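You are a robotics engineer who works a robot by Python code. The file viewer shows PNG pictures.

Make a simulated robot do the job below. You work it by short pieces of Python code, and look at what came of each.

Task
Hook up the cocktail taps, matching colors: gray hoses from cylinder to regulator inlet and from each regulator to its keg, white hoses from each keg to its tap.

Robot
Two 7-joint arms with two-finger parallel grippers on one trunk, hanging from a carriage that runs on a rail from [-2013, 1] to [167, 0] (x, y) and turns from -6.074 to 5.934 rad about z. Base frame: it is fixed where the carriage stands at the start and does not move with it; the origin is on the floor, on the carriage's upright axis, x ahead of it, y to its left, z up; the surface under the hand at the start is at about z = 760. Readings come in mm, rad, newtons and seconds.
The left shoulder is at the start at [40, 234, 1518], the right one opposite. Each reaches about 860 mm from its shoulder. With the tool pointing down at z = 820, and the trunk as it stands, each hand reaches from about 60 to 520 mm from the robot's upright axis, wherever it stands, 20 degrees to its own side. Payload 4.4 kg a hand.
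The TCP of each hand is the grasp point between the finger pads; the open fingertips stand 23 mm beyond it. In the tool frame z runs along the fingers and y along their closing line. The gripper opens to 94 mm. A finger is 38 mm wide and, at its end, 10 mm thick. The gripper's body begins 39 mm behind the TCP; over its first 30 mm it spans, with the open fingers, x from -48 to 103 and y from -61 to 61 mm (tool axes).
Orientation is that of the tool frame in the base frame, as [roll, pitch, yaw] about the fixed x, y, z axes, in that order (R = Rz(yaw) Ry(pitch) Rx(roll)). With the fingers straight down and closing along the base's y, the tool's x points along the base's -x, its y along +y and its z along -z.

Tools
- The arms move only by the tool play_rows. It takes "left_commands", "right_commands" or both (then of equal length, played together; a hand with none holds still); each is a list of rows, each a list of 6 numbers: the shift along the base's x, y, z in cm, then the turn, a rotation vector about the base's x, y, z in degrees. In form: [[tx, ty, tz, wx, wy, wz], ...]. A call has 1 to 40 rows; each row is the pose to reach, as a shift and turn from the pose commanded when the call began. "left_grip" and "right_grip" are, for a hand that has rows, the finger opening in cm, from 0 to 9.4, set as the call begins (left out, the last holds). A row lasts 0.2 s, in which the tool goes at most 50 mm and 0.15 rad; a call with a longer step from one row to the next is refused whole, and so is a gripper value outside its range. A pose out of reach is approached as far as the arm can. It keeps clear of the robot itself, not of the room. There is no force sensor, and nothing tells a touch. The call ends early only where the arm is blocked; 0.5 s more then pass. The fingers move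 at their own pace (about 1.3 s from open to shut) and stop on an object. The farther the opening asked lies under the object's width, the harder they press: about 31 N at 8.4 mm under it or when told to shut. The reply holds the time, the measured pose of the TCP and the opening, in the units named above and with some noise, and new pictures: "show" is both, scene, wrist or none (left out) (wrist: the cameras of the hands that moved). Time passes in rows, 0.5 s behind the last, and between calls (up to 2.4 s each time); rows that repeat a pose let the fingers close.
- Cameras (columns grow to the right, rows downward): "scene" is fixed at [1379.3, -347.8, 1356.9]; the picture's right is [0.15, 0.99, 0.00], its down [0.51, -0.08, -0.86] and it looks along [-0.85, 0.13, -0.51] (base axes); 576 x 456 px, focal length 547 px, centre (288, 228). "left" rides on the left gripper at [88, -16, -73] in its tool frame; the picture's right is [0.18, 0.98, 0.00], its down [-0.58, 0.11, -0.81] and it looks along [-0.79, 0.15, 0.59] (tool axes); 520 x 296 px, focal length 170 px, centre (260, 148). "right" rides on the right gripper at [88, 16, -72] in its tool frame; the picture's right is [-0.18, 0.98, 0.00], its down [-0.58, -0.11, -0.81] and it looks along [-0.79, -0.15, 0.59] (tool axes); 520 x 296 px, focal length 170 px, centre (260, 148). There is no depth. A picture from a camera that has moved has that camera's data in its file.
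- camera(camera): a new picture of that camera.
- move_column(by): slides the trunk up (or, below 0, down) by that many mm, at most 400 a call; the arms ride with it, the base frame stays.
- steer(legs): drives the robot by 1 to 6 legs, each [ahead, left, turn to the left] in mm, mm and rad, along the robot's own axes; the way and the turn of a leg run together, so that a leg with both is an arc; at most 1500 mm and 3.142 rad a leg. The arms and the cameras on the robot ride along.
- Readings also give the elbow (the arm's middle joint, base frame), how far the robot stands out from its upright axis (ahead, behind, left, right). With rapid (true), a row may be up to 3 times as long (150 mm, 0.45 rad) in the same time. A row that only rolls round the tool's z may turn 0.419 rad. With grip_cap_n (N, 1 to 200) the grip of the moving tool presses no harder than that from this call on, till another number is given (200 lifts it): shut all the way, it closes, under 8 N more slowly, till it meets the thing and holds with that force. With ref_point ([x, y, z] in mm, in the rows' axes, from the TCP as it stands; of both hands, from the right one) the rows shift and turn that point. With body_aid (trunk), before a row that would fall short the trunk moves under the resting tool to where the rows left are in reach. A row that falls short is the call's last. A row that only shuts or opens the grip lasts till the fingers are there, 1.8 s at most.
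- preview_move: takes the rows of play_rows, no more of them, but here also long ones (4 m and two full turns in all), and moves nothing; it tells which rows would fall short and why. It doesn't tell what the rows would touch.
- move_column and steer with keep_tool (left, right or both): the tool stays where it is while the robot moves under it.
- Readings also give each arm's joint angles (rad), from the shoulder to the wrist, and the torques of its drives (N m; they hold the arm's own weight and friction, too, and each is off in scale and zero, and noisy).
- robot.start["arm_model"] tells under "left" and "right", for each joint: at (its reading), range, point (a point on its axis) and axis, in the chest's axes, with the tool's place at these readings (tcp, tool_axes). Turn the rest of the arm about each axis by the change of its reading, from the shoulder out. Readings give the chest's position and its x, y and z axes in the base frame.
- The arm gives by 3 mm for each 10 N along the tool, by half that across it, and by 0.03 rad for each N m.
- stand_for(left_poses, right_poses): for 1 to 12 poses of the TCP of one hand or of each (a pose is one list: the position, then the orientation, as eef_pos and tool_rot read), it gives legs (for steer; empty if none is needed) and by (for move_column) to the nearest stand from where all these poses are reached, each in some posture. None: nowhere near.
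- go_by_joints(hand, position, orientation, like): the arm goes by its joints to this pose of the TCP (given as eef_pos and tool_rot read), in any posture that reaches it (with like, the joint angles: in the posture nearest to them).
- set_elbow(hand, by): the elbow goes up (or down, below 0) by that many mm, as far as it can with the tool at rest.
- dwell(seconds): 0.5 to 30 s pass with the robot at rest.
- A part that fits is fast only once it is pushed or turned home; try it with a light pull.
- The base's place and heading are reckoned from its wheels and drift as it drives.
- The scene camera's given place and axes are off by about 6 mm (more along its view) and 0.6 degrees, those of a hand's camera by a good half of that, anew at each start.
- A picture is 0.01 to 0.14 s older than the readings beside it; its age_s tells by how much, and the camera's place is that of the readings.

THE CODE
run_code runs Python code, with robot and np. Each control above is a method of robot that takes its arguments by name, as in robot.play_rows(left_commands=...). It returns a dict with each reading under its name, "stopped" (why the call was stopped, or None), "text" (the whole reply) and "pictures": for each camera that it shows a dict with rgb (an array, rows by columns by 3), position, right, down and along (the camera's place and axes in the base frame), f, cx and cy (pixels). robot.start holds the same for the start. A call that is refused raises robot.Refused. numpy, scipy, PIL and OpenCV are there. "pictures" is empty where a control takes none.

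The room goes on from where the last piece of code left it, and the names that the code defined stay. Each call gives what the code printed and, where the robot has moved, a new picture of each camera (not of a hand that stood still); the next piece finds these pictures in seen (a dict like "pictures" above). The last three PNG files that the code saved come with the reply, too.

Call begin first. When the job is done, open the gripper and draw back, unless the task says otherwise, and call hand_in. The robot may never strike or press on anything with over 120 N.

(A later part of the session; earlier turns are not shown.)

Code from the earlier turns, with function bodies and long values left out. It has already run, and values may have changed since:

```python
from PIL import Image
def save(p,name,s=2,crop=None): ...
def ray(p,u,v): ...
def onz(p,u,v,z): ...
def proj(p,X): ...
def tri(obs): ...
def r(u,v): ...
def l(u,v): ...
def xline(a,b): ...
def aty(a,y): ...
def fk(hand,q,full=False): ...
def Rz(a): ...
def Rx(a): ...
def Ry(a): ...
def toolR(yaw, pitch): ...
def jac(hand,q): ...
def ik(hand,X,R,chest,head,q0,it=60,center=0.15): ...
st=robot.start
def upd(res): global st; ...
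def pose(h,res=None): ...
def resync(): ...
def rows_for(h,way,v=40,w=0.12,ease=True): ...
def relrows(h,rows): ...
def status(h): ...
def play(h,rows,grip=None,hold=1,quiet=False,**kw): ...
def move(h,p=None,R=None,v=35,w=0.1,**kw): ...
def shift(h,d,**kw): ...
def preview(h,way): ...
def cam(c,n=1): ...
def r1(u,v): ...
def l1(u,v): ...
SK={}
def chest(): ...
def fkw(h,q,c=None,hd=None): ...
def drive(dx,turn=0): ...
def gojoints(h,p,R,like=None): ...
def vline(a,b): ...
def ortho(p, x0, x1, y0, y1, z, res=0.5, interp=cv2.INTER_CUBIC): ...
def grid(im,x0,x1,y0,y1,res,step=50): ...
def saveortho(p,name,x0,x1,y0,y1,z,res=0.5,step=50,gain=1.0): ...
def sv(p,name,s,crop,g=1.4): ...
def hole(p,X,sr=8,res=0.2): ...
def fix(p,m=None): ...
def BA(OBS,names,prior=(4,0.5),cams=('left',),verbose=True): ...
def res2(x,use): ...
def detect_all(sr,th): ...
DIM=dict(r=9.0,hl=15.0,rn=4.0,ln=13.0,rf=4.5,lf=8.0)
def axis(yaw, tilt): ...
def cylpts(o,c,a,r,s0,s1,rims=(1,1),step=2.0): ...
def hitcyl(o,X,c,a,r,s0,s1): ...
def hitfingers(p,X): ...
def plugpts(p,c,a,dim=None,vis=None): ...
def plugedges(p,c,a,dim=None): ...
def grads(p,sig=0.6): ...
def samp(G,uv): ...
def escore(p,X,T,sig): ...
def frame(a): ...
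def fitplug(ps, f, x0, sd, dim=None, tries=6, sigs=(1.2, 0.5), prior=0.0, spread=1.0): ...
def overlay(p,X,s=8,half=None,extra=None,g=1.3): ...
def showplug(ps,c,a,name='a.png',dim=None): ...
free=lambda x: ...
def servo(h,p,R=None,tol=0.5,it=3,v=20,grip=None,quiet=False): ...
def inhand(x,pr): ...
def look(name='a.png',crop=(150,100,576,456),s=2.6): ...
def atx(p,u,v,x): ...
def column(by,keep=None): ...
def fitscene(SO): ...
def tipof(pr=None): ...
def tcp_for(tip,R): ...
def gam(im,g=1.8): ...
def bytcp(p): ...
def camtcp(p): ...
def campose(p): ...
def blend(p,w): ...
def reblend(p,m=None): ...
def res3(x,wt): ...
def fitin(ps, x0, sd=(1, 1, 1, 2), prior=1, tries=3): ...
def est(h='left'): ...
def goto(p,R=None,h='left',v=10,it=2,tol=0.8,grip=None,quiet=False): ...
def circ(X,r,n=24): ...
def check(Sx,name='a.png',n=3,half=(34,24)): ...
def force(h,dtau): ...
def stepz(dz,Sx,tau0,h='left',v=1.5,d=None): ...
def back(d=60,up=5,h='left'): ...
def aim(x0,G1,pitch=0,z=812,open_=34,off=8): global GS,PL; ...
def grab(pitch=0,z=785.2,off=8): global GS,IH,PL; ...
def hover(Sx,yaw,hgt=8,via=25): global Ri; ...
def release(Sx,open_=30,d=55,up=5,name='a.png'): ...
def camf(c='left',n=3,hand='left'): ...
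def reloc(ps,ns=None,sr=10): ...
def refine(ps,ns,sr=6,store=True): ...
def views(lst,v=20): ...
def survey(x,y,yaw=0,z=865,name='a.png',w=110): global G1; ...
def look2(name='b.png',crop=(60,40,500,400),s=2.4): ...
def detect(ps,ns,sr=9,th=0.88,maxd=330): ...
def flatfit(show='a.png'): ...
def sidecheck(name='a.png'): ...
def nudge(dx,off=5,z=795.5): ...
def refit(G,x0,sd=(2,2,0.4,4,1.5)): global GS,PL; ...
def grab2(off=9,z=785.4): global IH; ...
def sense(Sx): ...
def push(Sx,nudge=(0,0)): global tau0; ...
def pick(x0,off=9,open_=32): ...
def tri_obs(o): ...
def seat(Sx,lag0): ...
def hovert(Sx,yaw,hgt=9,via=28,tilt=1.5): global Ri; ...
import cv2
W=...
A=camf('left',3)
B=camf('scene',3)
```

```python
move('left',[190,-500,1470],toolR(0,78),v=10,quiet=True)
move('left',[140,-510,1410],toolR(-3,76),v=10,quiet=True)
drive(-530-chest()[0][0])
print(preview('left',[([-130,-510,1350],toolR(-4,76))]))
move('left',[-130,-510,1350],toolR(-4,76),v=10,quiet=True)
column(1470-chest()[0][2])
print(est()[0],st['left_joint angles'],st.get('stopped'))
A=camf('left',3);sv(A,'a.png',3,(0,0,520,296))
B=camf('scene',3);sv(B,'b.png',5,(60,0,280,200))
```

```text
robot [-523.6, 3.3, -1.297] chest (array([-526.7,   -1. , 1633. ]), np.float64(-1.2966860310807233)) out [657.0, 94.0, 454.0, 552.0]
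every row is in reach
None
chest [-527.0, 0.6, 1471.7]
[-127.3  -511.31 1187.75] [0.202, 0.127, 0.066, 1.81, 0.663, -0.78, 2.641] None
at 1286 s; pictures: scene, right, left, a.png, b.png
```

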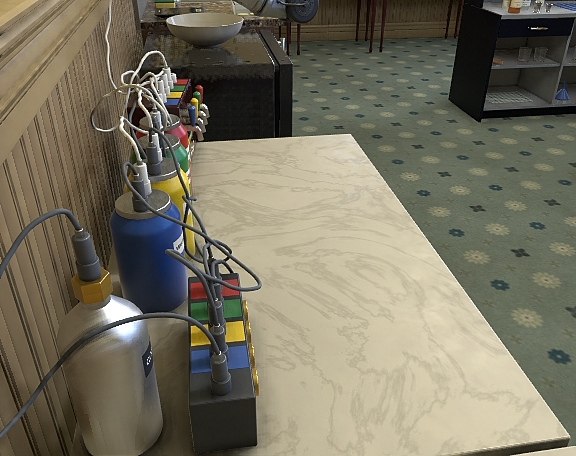

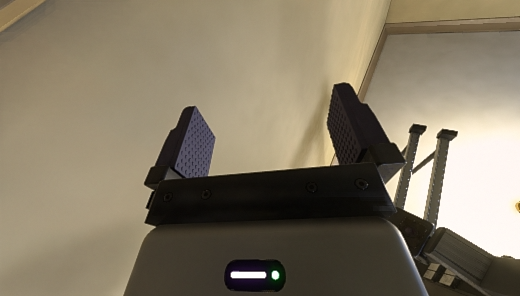

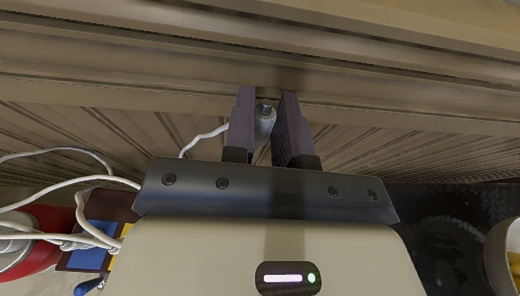

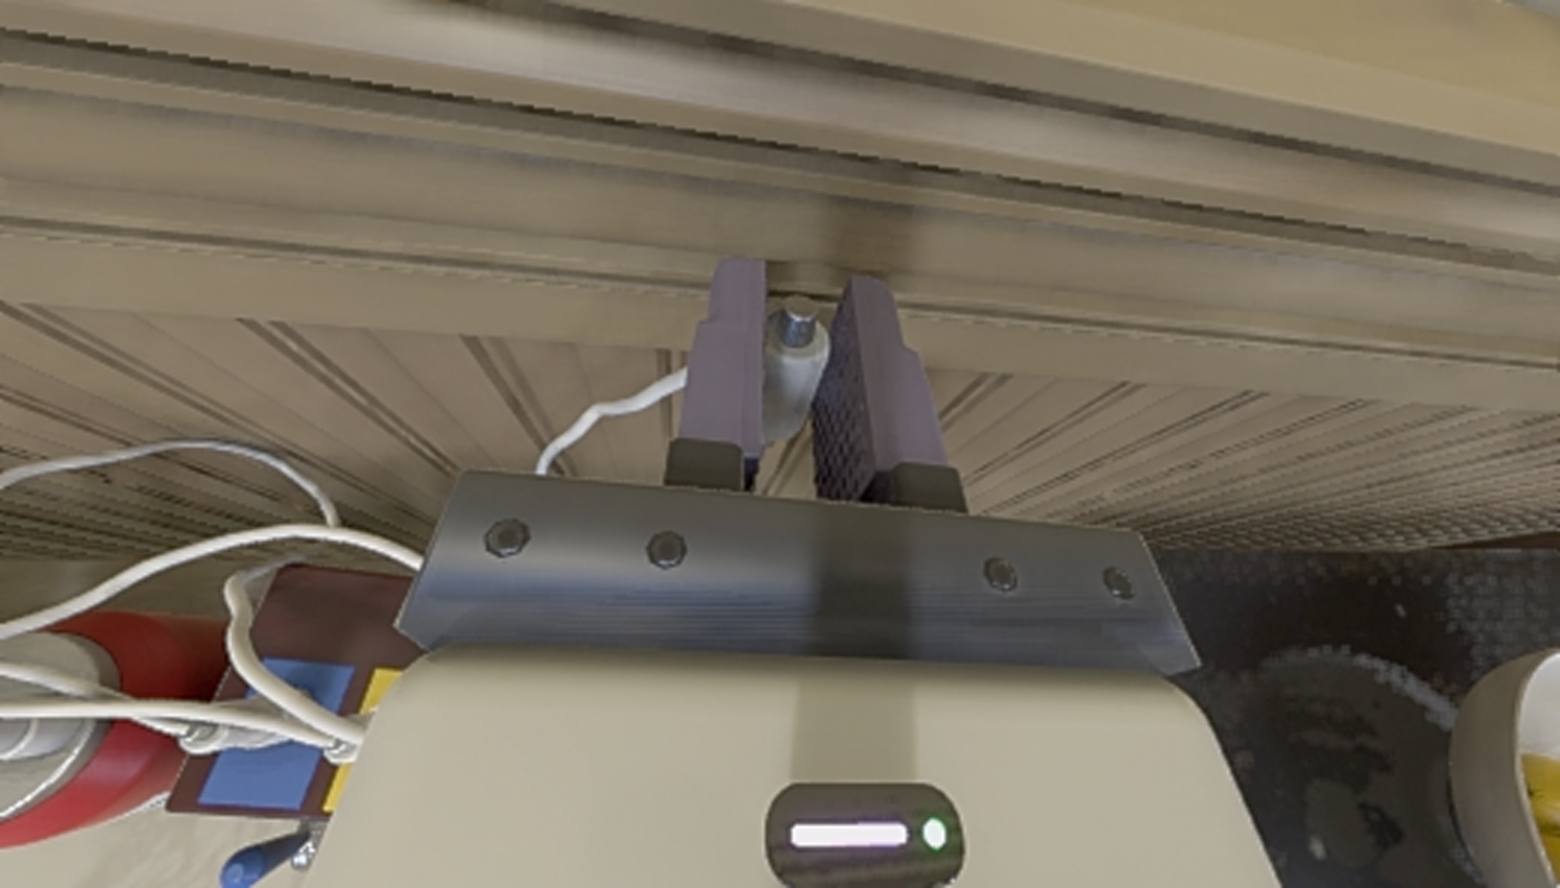

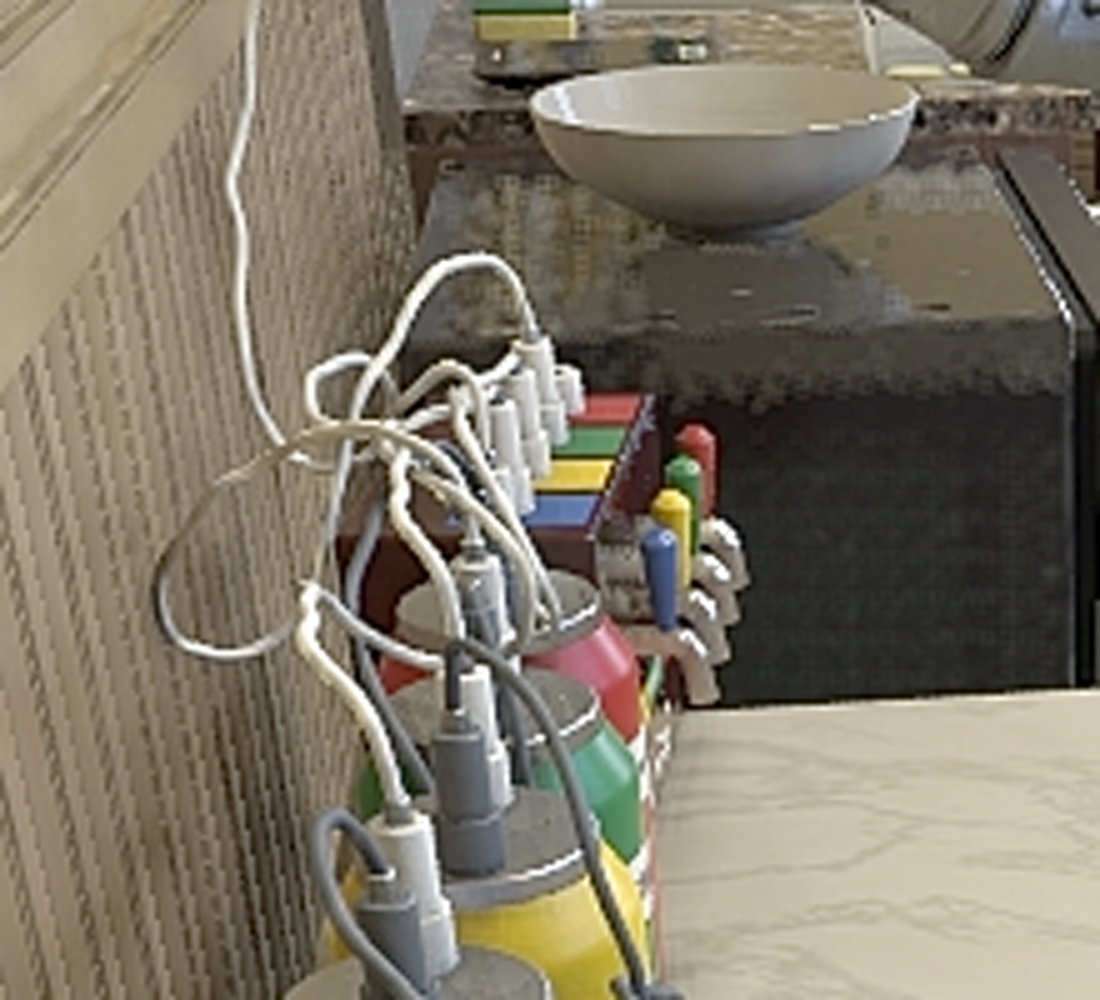

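```python
move('left',[-125,-508,1060],toolR(-4,80),v=8,quiet=True)
ps=views([([-120,-440,1055],-4,76),([-105,-390,1055],-5,70),([-130,-385,1045],-5,70)],v=7)
print(SK['tR']);refine(ps,['tR'],sr=8,store=False)
sv(ps[1],'a.png',3,(0,0,520,260));B=camf('scene',3);sv(B,'b.png',5,(60,0,280,200));print(st['left_joint angles'])
```

```text
[ -72.22 -414.2   970.  ]
tR 1 [ -72.3  -413.42  970.  ] moved [-0.07  0.77] spread [0. 0.]
[-0.176, 0.272, 0.03, 1.812, 0.918, -0.518, 2.452]
at 1295 s; pictures: scene, left, a.png, b.png
```

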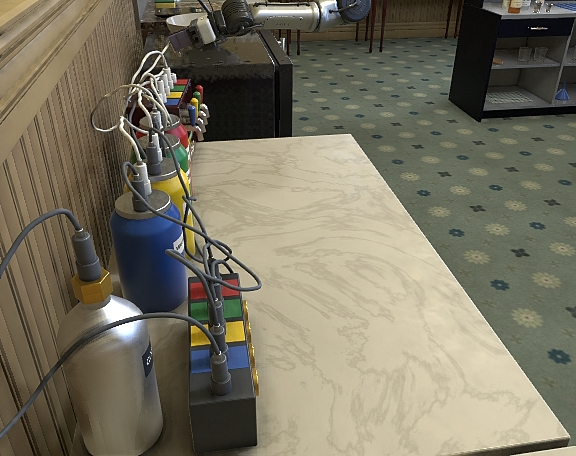

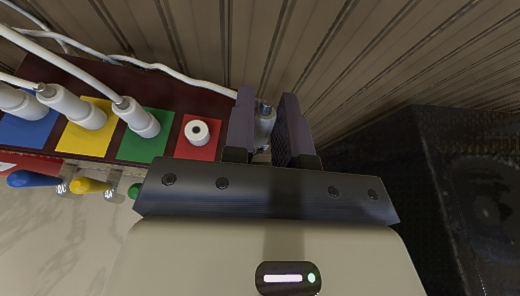

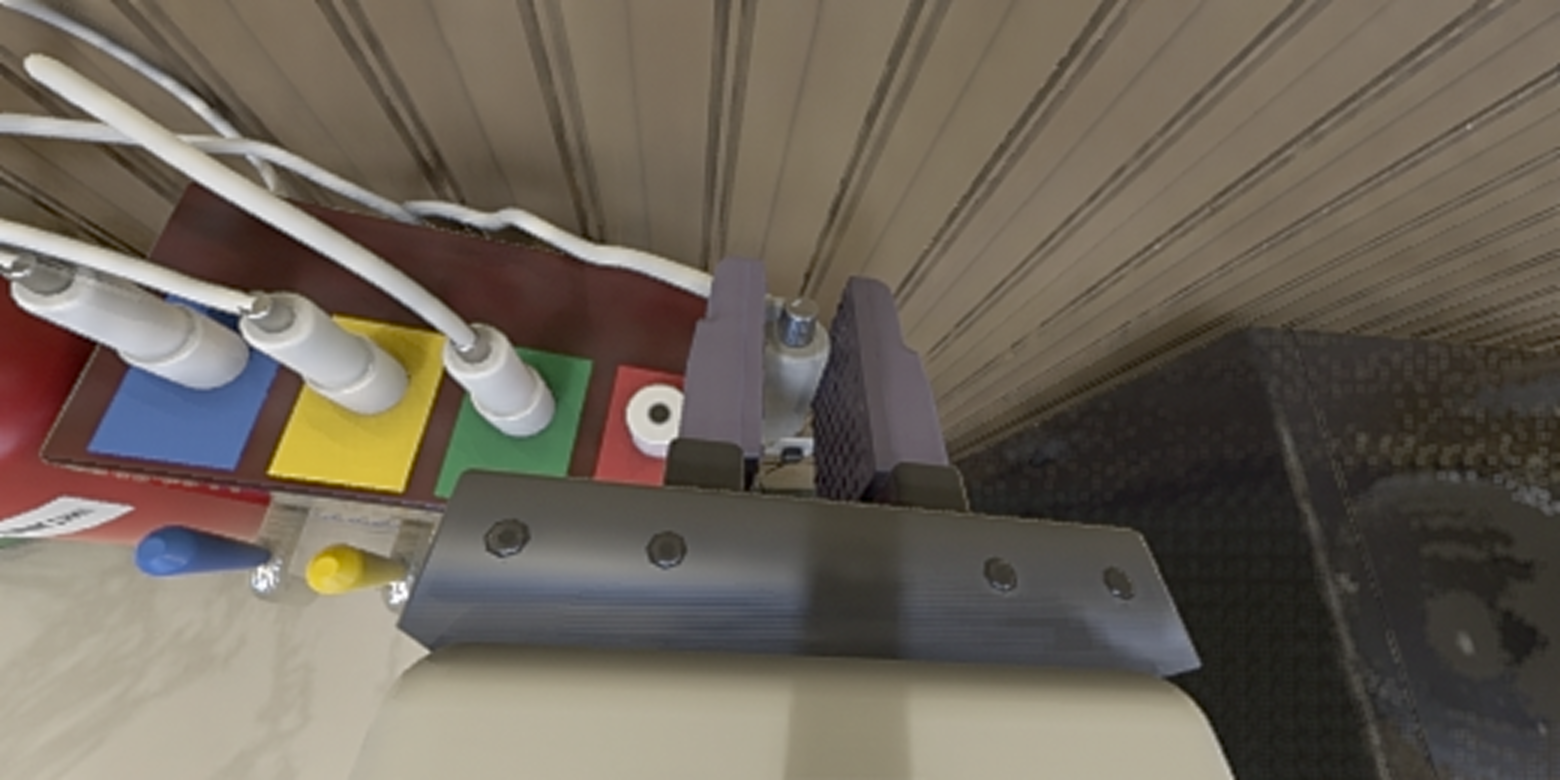

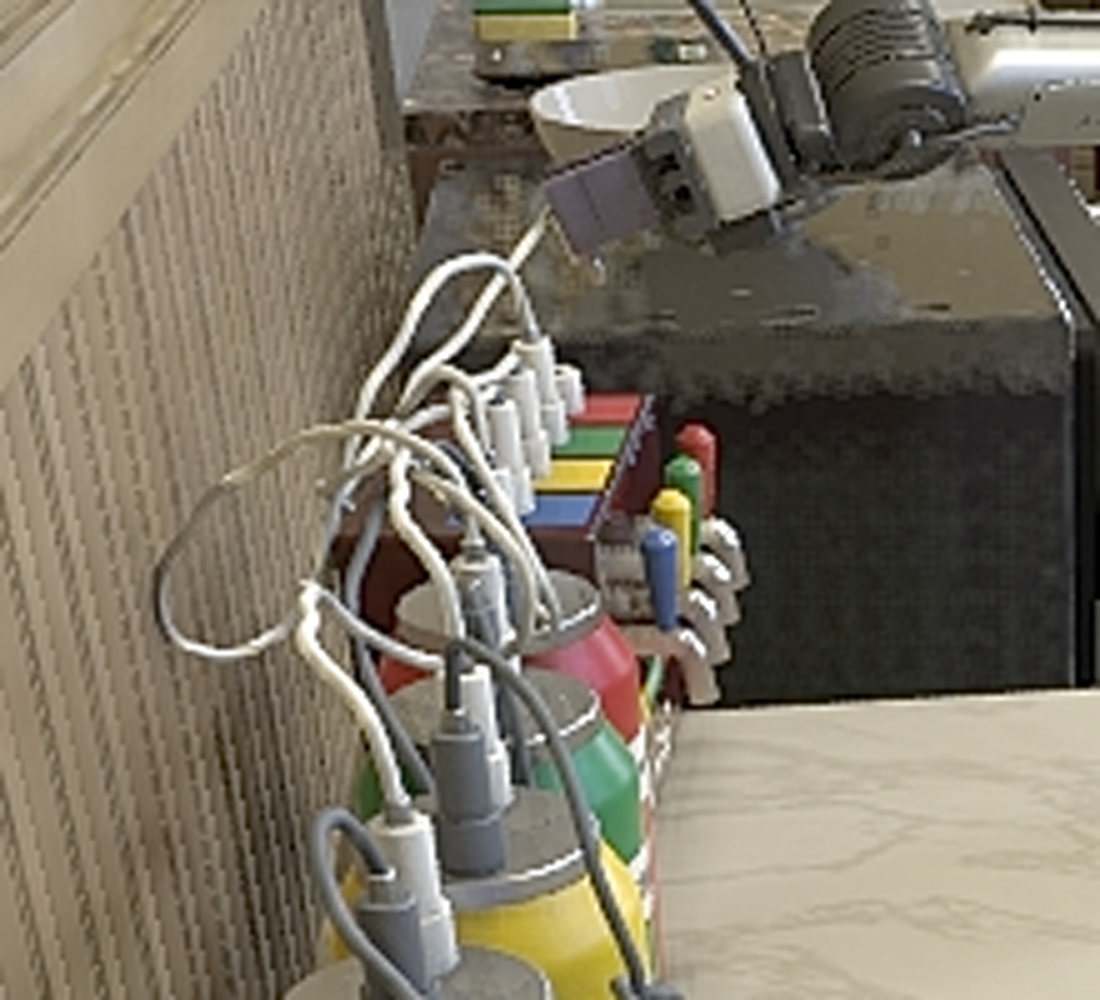

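```python
SK['tR']=np.array([-72.0,-413.7,970.])
move('left',[-85,-395,1055],toolR(-4,86),v=8,quiet=True)
A,B=hovert(SK['tR'],-4,tilt=1.2);sv(B,'b.png',6,(80,0,260,180))
```

```text
goto left at [ -72.04 -397.75 1019.41] miss [-0.73 -0.48 -0.79] rot [ 0.18  0.39 -0.08] grip 17.3 q [-0.075, 0.209, 0.173, 1.463, 1.965, -0.55, 1.354]
tip-socket (model) [-1.04 -0.34  8.16] axis [-0.01  0.02 -1.  ]
at 1300 s; pictures: scene, left, a.png, b.png
```

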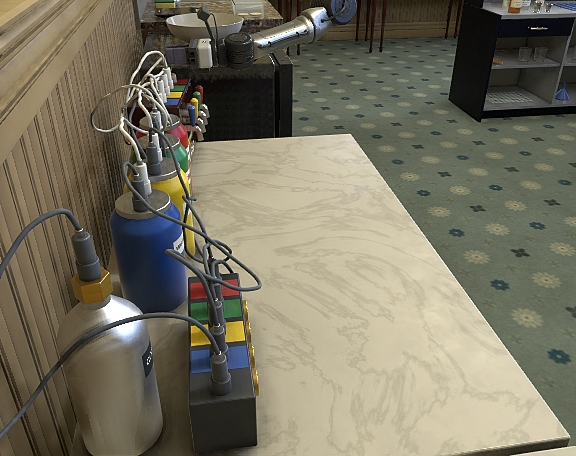

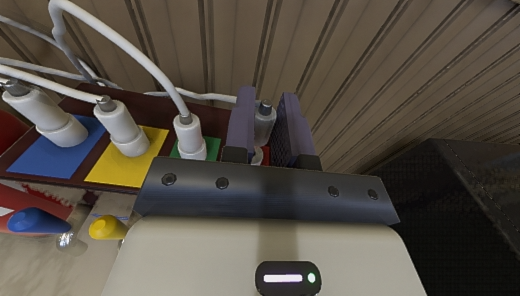

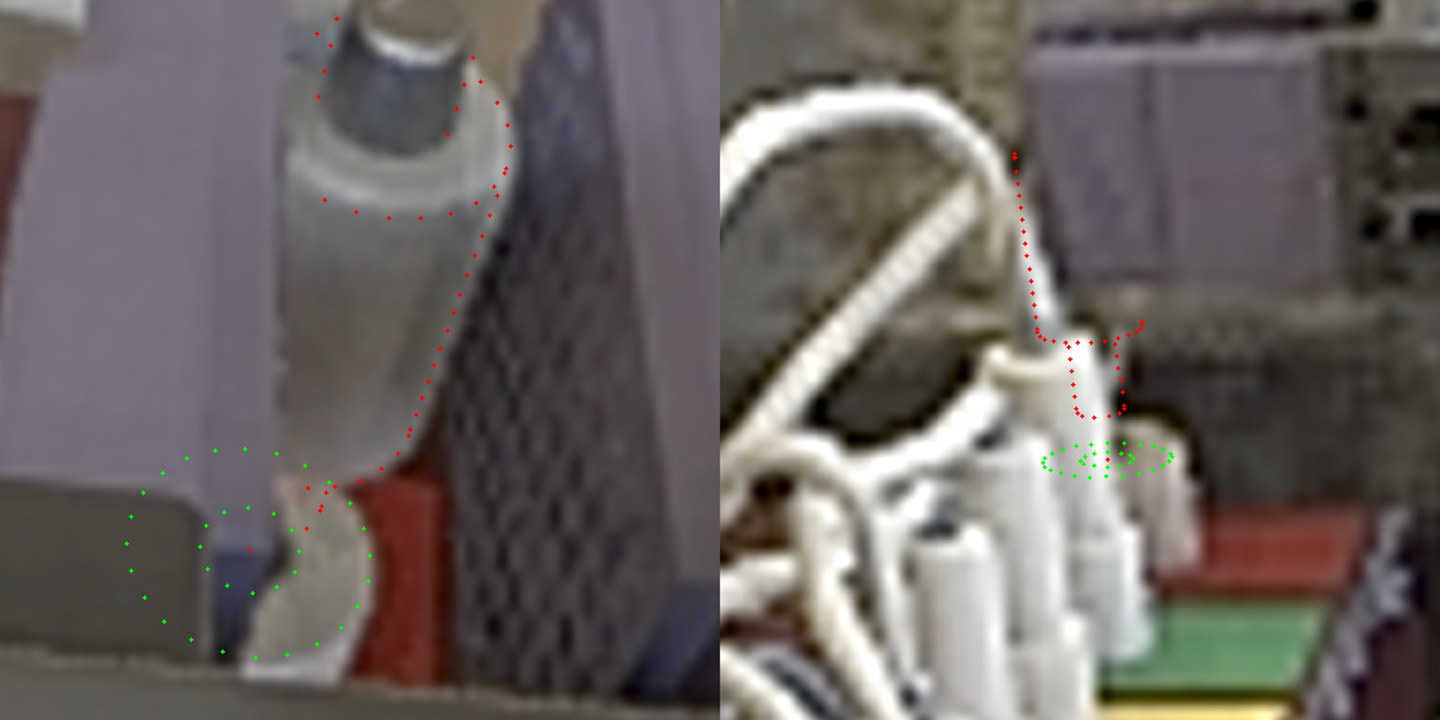

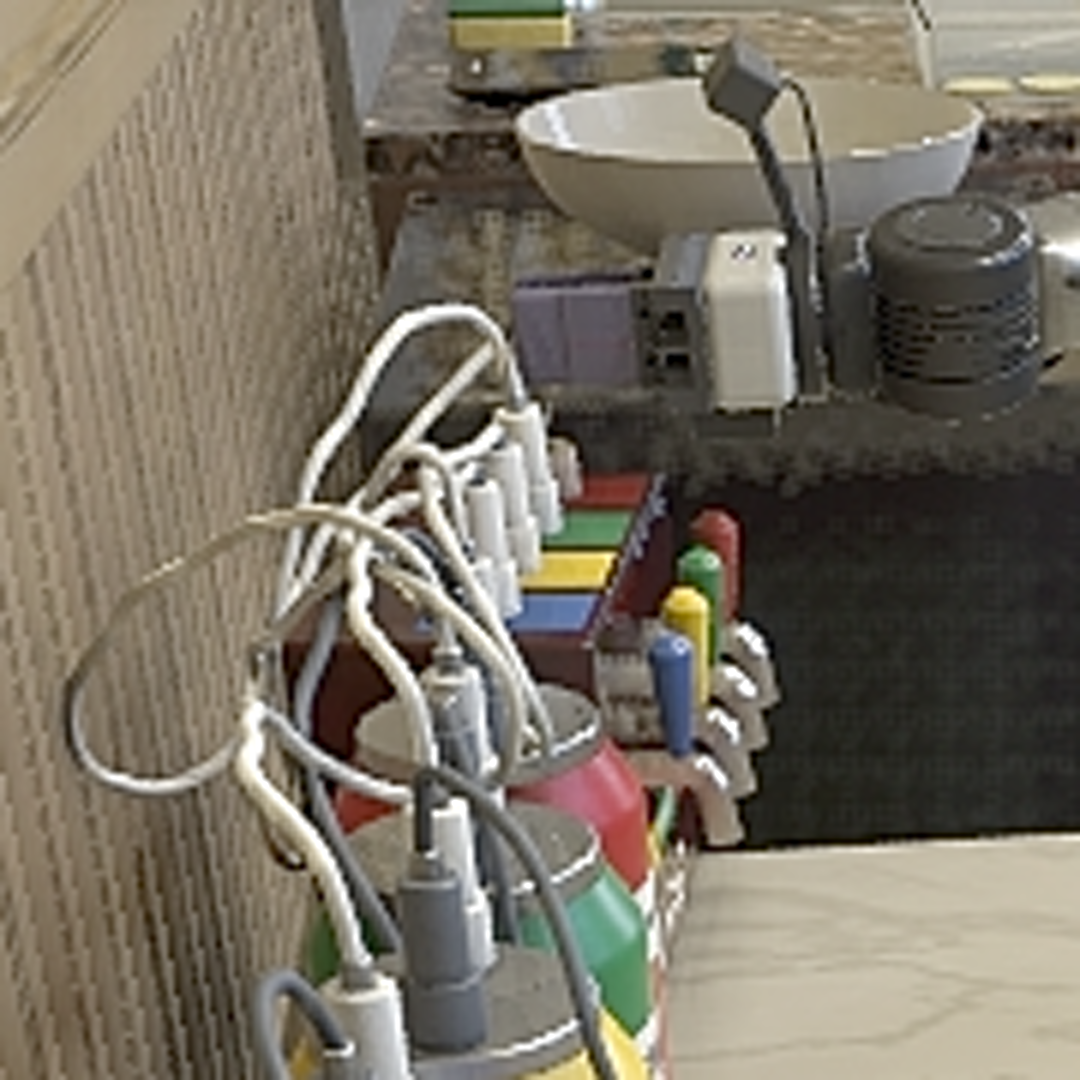

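```python
FM=15
ok=push(SK['tR'],(1.0,0.3));print(ok)
if ok: release(SK['tR'],open_=28,d=50,up=30);look2()
```

```text
push (tip z, lag, Fz) [(3.1, 0.3, 0), (0.6, -0.1, 0), (-0.8, 0.4, 0), (-2.5, 0.7, -2), (-4.5, 0.7, -2), (-5.4, 1.9, -4), (-7.7, 1.5, -5), (-8.7, 2.5, -8), (-9.5, 3.7, -10), (-11.2, 3.9, -15), (-13.1, 4.0, -10), (-14.2, 4.9, -17), (-14.3, 6.7, -18)] tip [  0.22   0.89 -14.34]
pull [(-14.0, 1.8, -7), (-13.9, 0.7, -1), (-14.4, -0.9, 2), (-13.7, -1.5, 7)]
press -13.7 -10
rest -14.1 [-3. -0. -2.]
HELD
True
at 1316 s; pictures: scene, left, c.png, a.png, b.png
```

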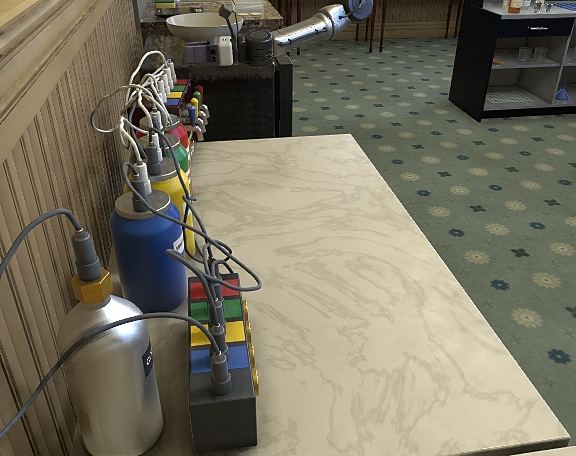

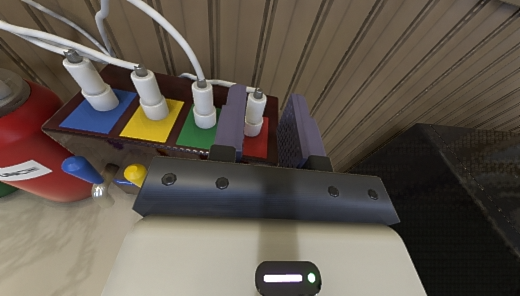

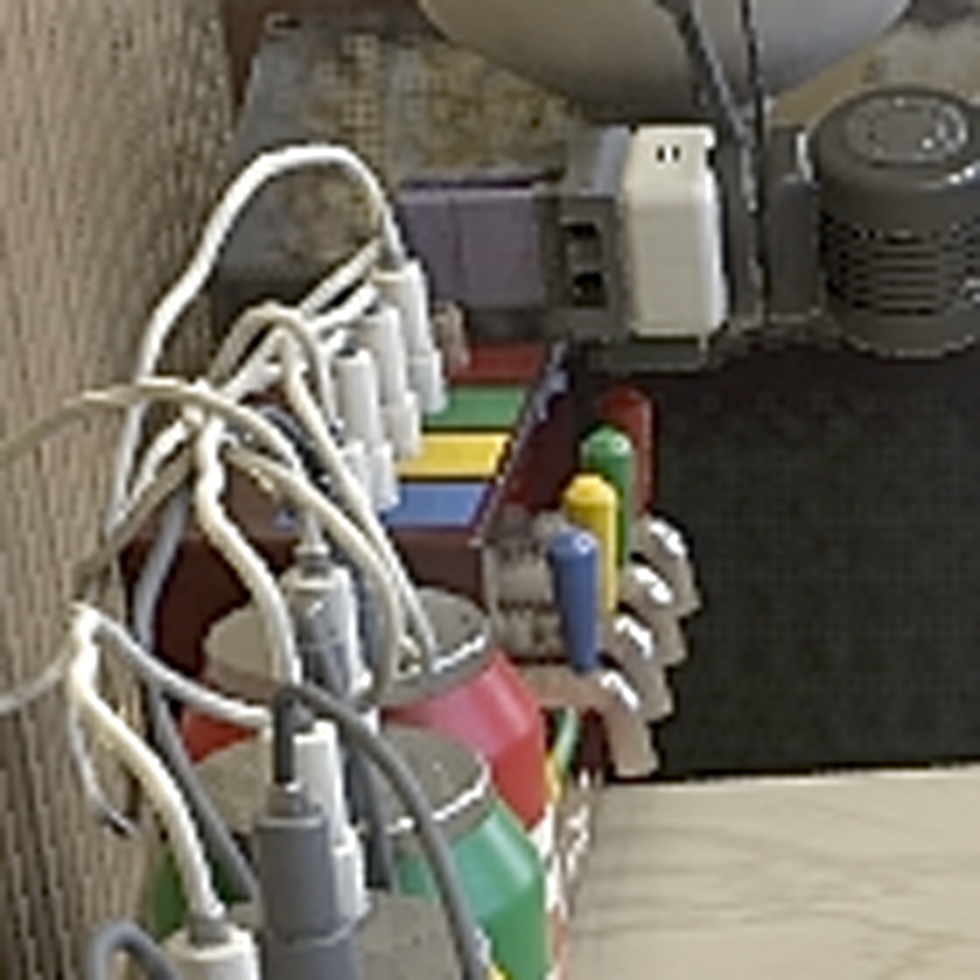

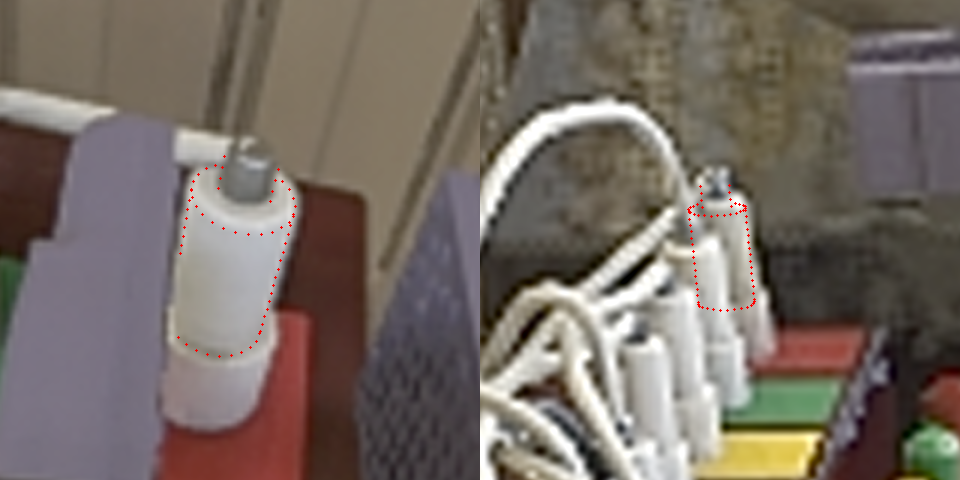

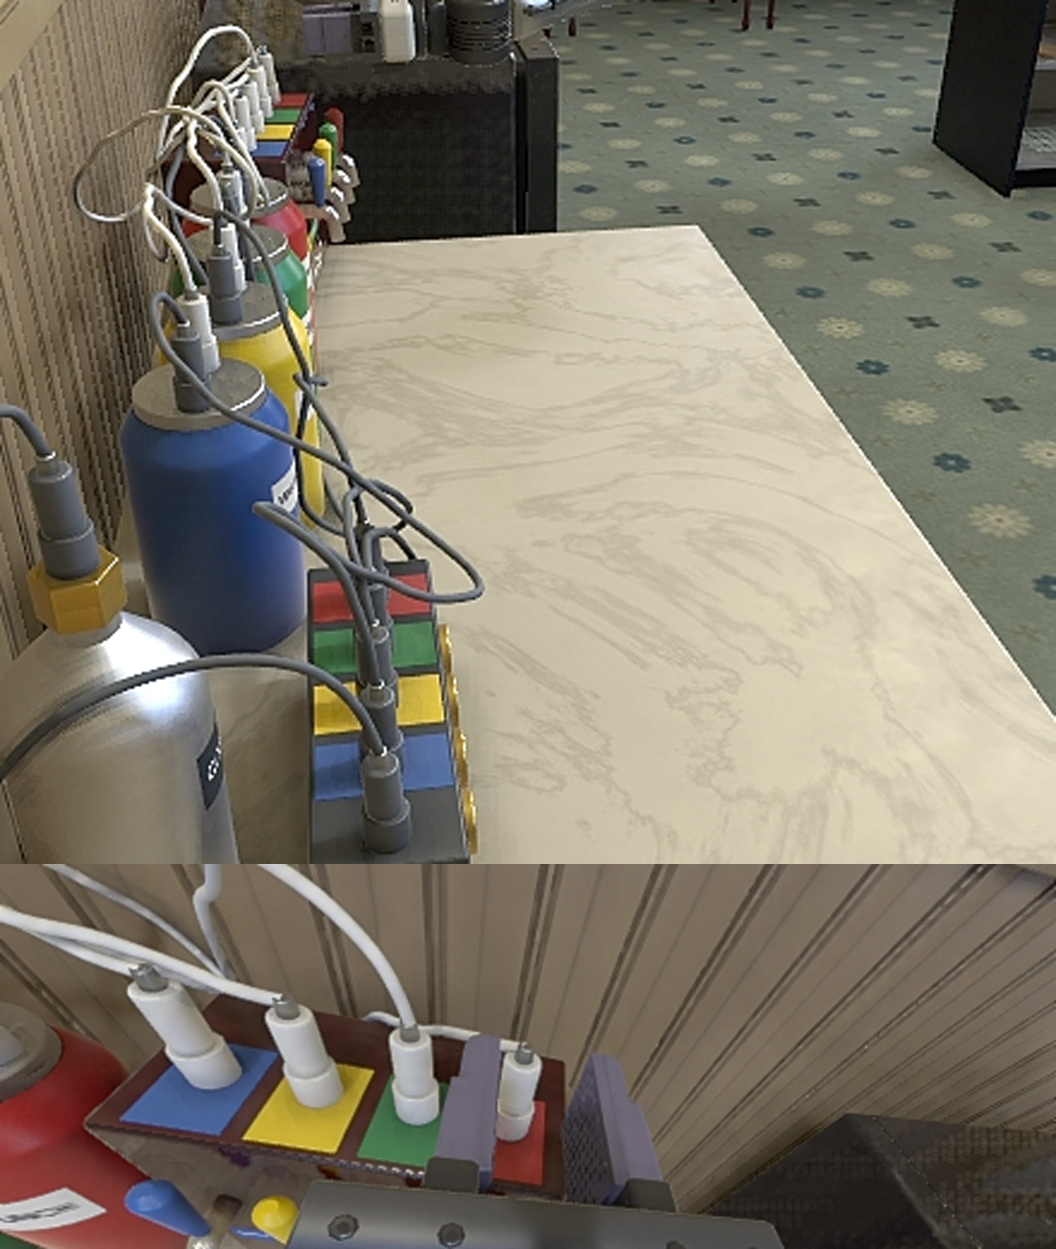

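```python
back(60,20)
move('left',[-40,-300,1040],toolR(0,88),v=15,grip=94,quiet=True)
psT=views([([-45,-320,1020],0,92),([65,-325,1020],0,92)],v=15)
move('left',[100,-280,1060],toolR(0,88),v=15,quiet=True)
drive(-300-chest()[0][0])
psK=views([([215,-320,1020],0,92),([340,-320,1020],0,92)],v=15)
move('left',[350,-260,1080],toolR(0,88),v=15,quiet=True)
column(1400-chest()[0][2]) if False else None
drive(-60-chest()[0][0])
psK+=views([([460,-320,1075],0,84),([590,-330,1075],0,84)],v=15)
def sheet(pairs,name):
    ims=[]
    for p,n in pairs:
        c_=SK[n]+[0,0,14.5];a_=np.array([0,0,-1.])
        im=np.array(Image.fromarray(overlay(p,plugedges(p,c_,a_,dict(DIM,ln=0.1))[0][::2],half=32,g=1.1)).resize((380,380),Image.BICUBIC)).copy()
        cv2.putText(im,n,(8,28),cv2.FONT_HERSHEY_SIMPLEX,0.9,(255,255,0),2);ims.append(im)
    while len(ims)%4: ims.append(np.zeros_like(ims[0]))
    Image.fromarray(np.vstack([np.hstack(ims[i:i+4]) for i in range(0,len(ims),4)])).save(name)
sheet([(psT[0],'tR'),(psT[0],'tG'),(psT[1],'tY'),(psT[1],'tB'),(psK[0],'kRw'),(psK[0],'kRg'),(psK[1],'kGw'),(psK[1],'kGg'),(psK[2],'kYw'),(psK[2],'kYg'),(psK[3],'kBw'),(psK[3],'kBg')],'a.png')
Image.fromarray(np.vstack([np.hstack([p['rgb'][:200] for p in q]) for q in (psT,psK[:2],psK[2:])])).resize((1560,900),Image.BICUBIC).save('b.png')
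```

```text
robot [-303.1, 2.7, -1.29] chest (array([-303. ,   -0.5, 1469.9]), np.float64(-1.2930460956426904)) out [477.0, 94.0, 625.0, 553.0]
robot [-58.9, -4.4, -1.294] chest (array([ -60. ,   -0.3, 1468.3]), np.float64(-1.2928263381075125)) out [468.0, 94.0, 653.0, 553.0]
at 1340 s; pictures: scene, right, left, a.png, b.png
```

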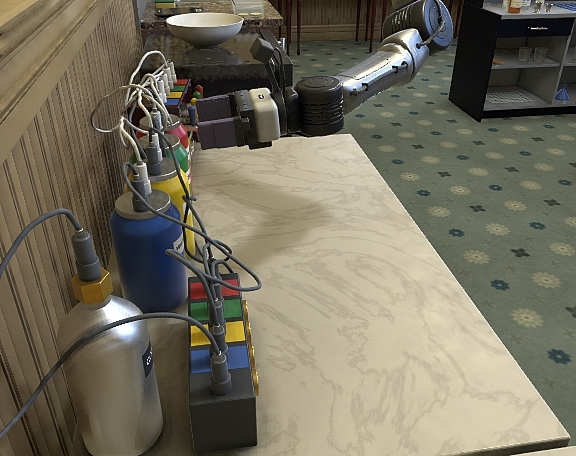

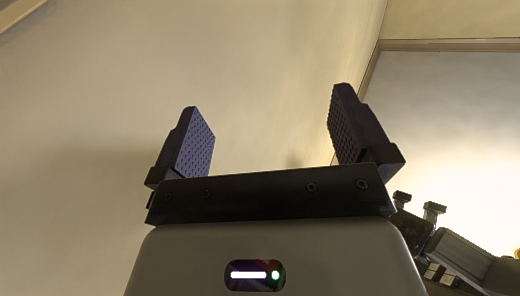

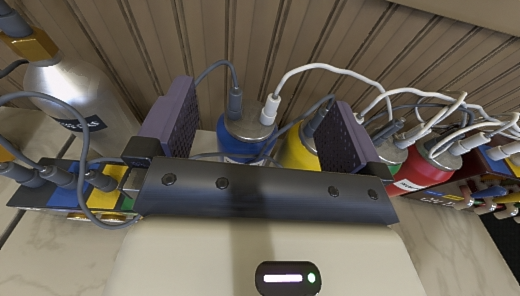

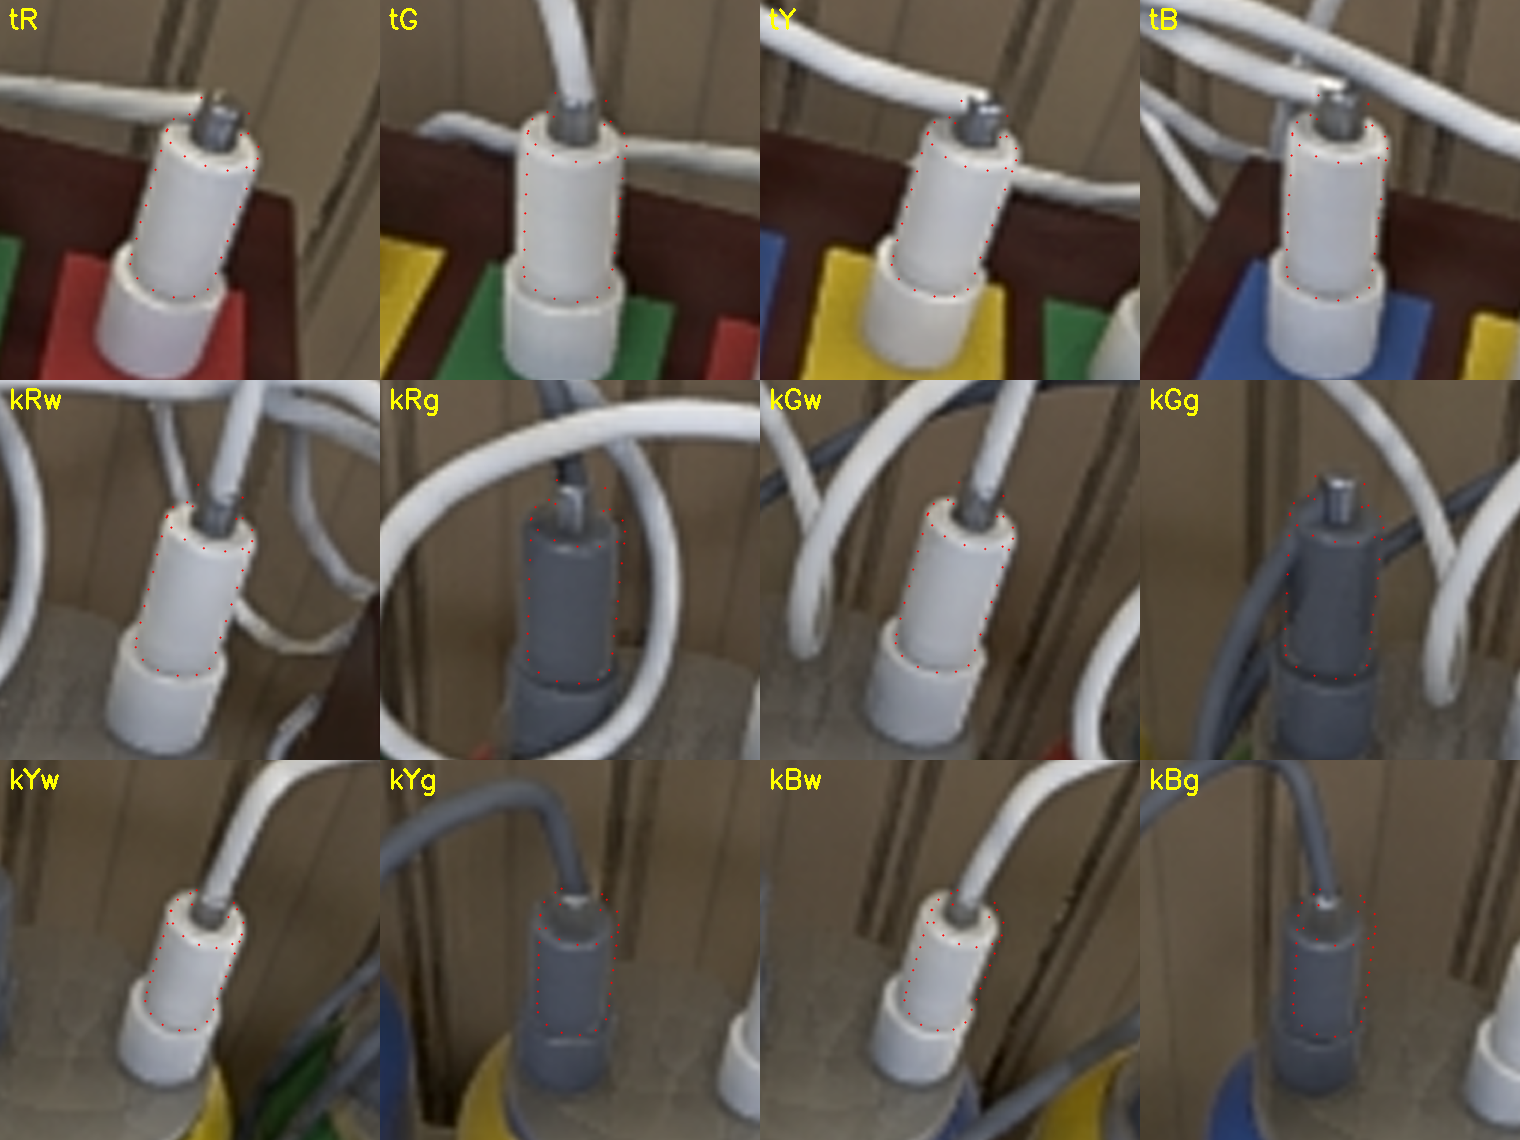

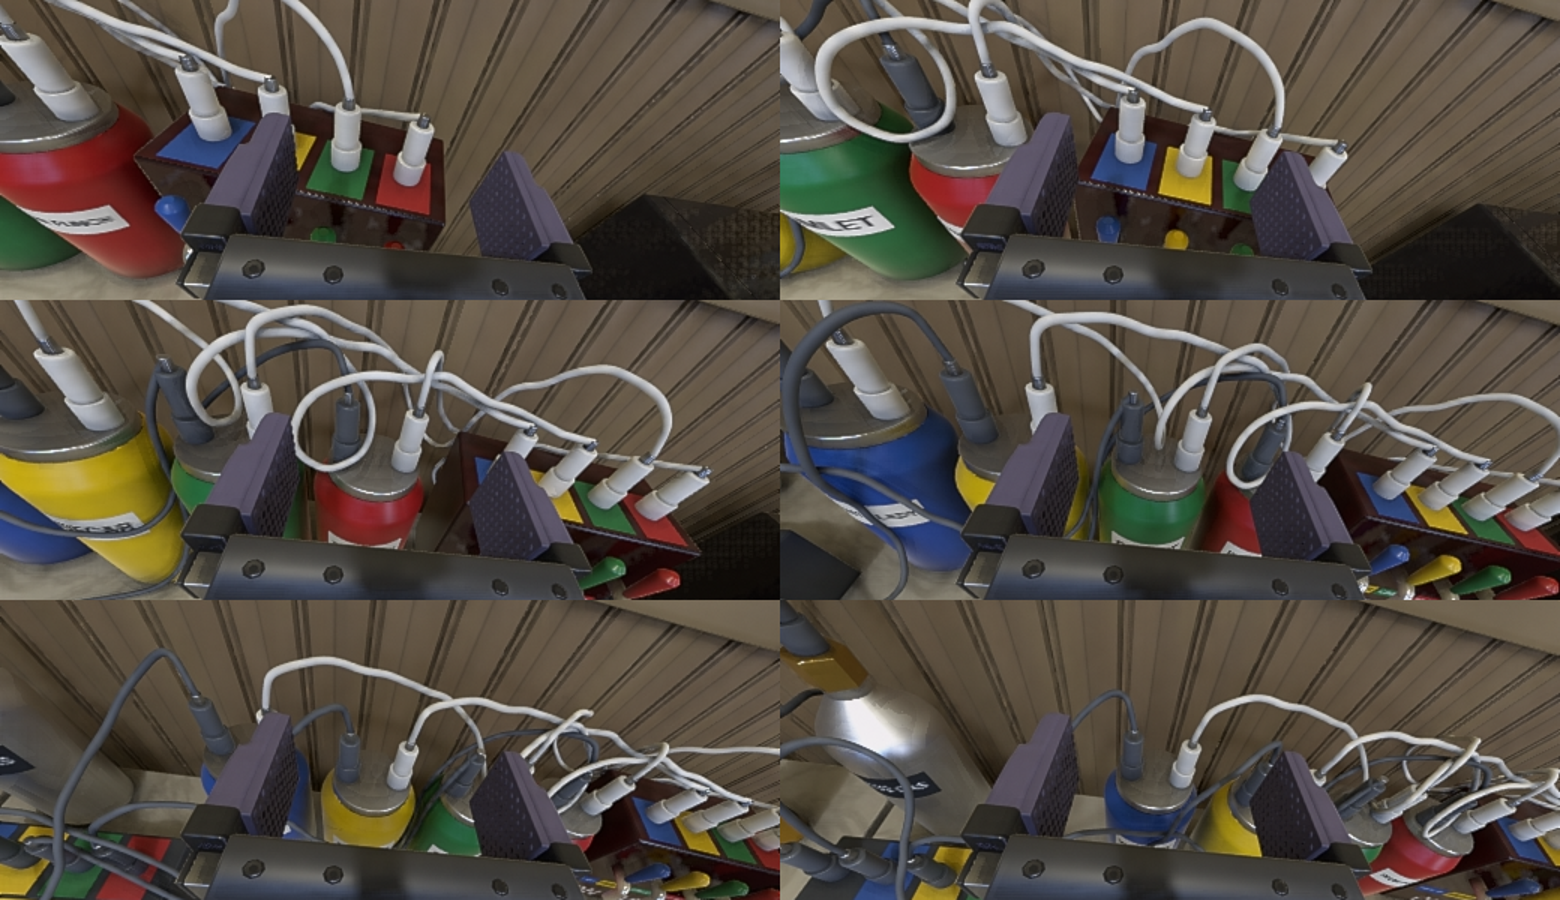

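```python
move('left',[560,-190,1080],toolR(0,84),v=18,quiet=True)
drive(160-chest()[0][0])
column(1410-chest()[0][2])
L=[([730,-200,950],0,90),([860,-215,940],0,90)]
print(preview('left',[(p,toolR(y,pt)) for p,y,pt in L]))
psR=views(L,v=15)
B=camf('scene',3)
sheet([(psR[0],'rR'),(psR[0],'rG'),(psR[1],'rY'),(psR[1],'rB'),(psR[1],'rI'),(B,'cyl'),(psR[1],'rG'),(psR[1],'rR')],'a.png')
Image.fromarray(np.vstack([p['rgb'][:200] for p in psR])).resize((1560,1200),Image.BICUBIC).save('b.png')
```

```text
robot [163.1, -2.5, -1.294] chest (array([ 160. ,    0.6, 1468.3]), np.float64(-1.2989662688753578)) out [449.0, 150.0, 637.0, 553.0]
chest [160.4, -0.2, 1410.6]
every row is in reach
None
at 1350 s; pictures: scene, right, left, a.png, b.png
```

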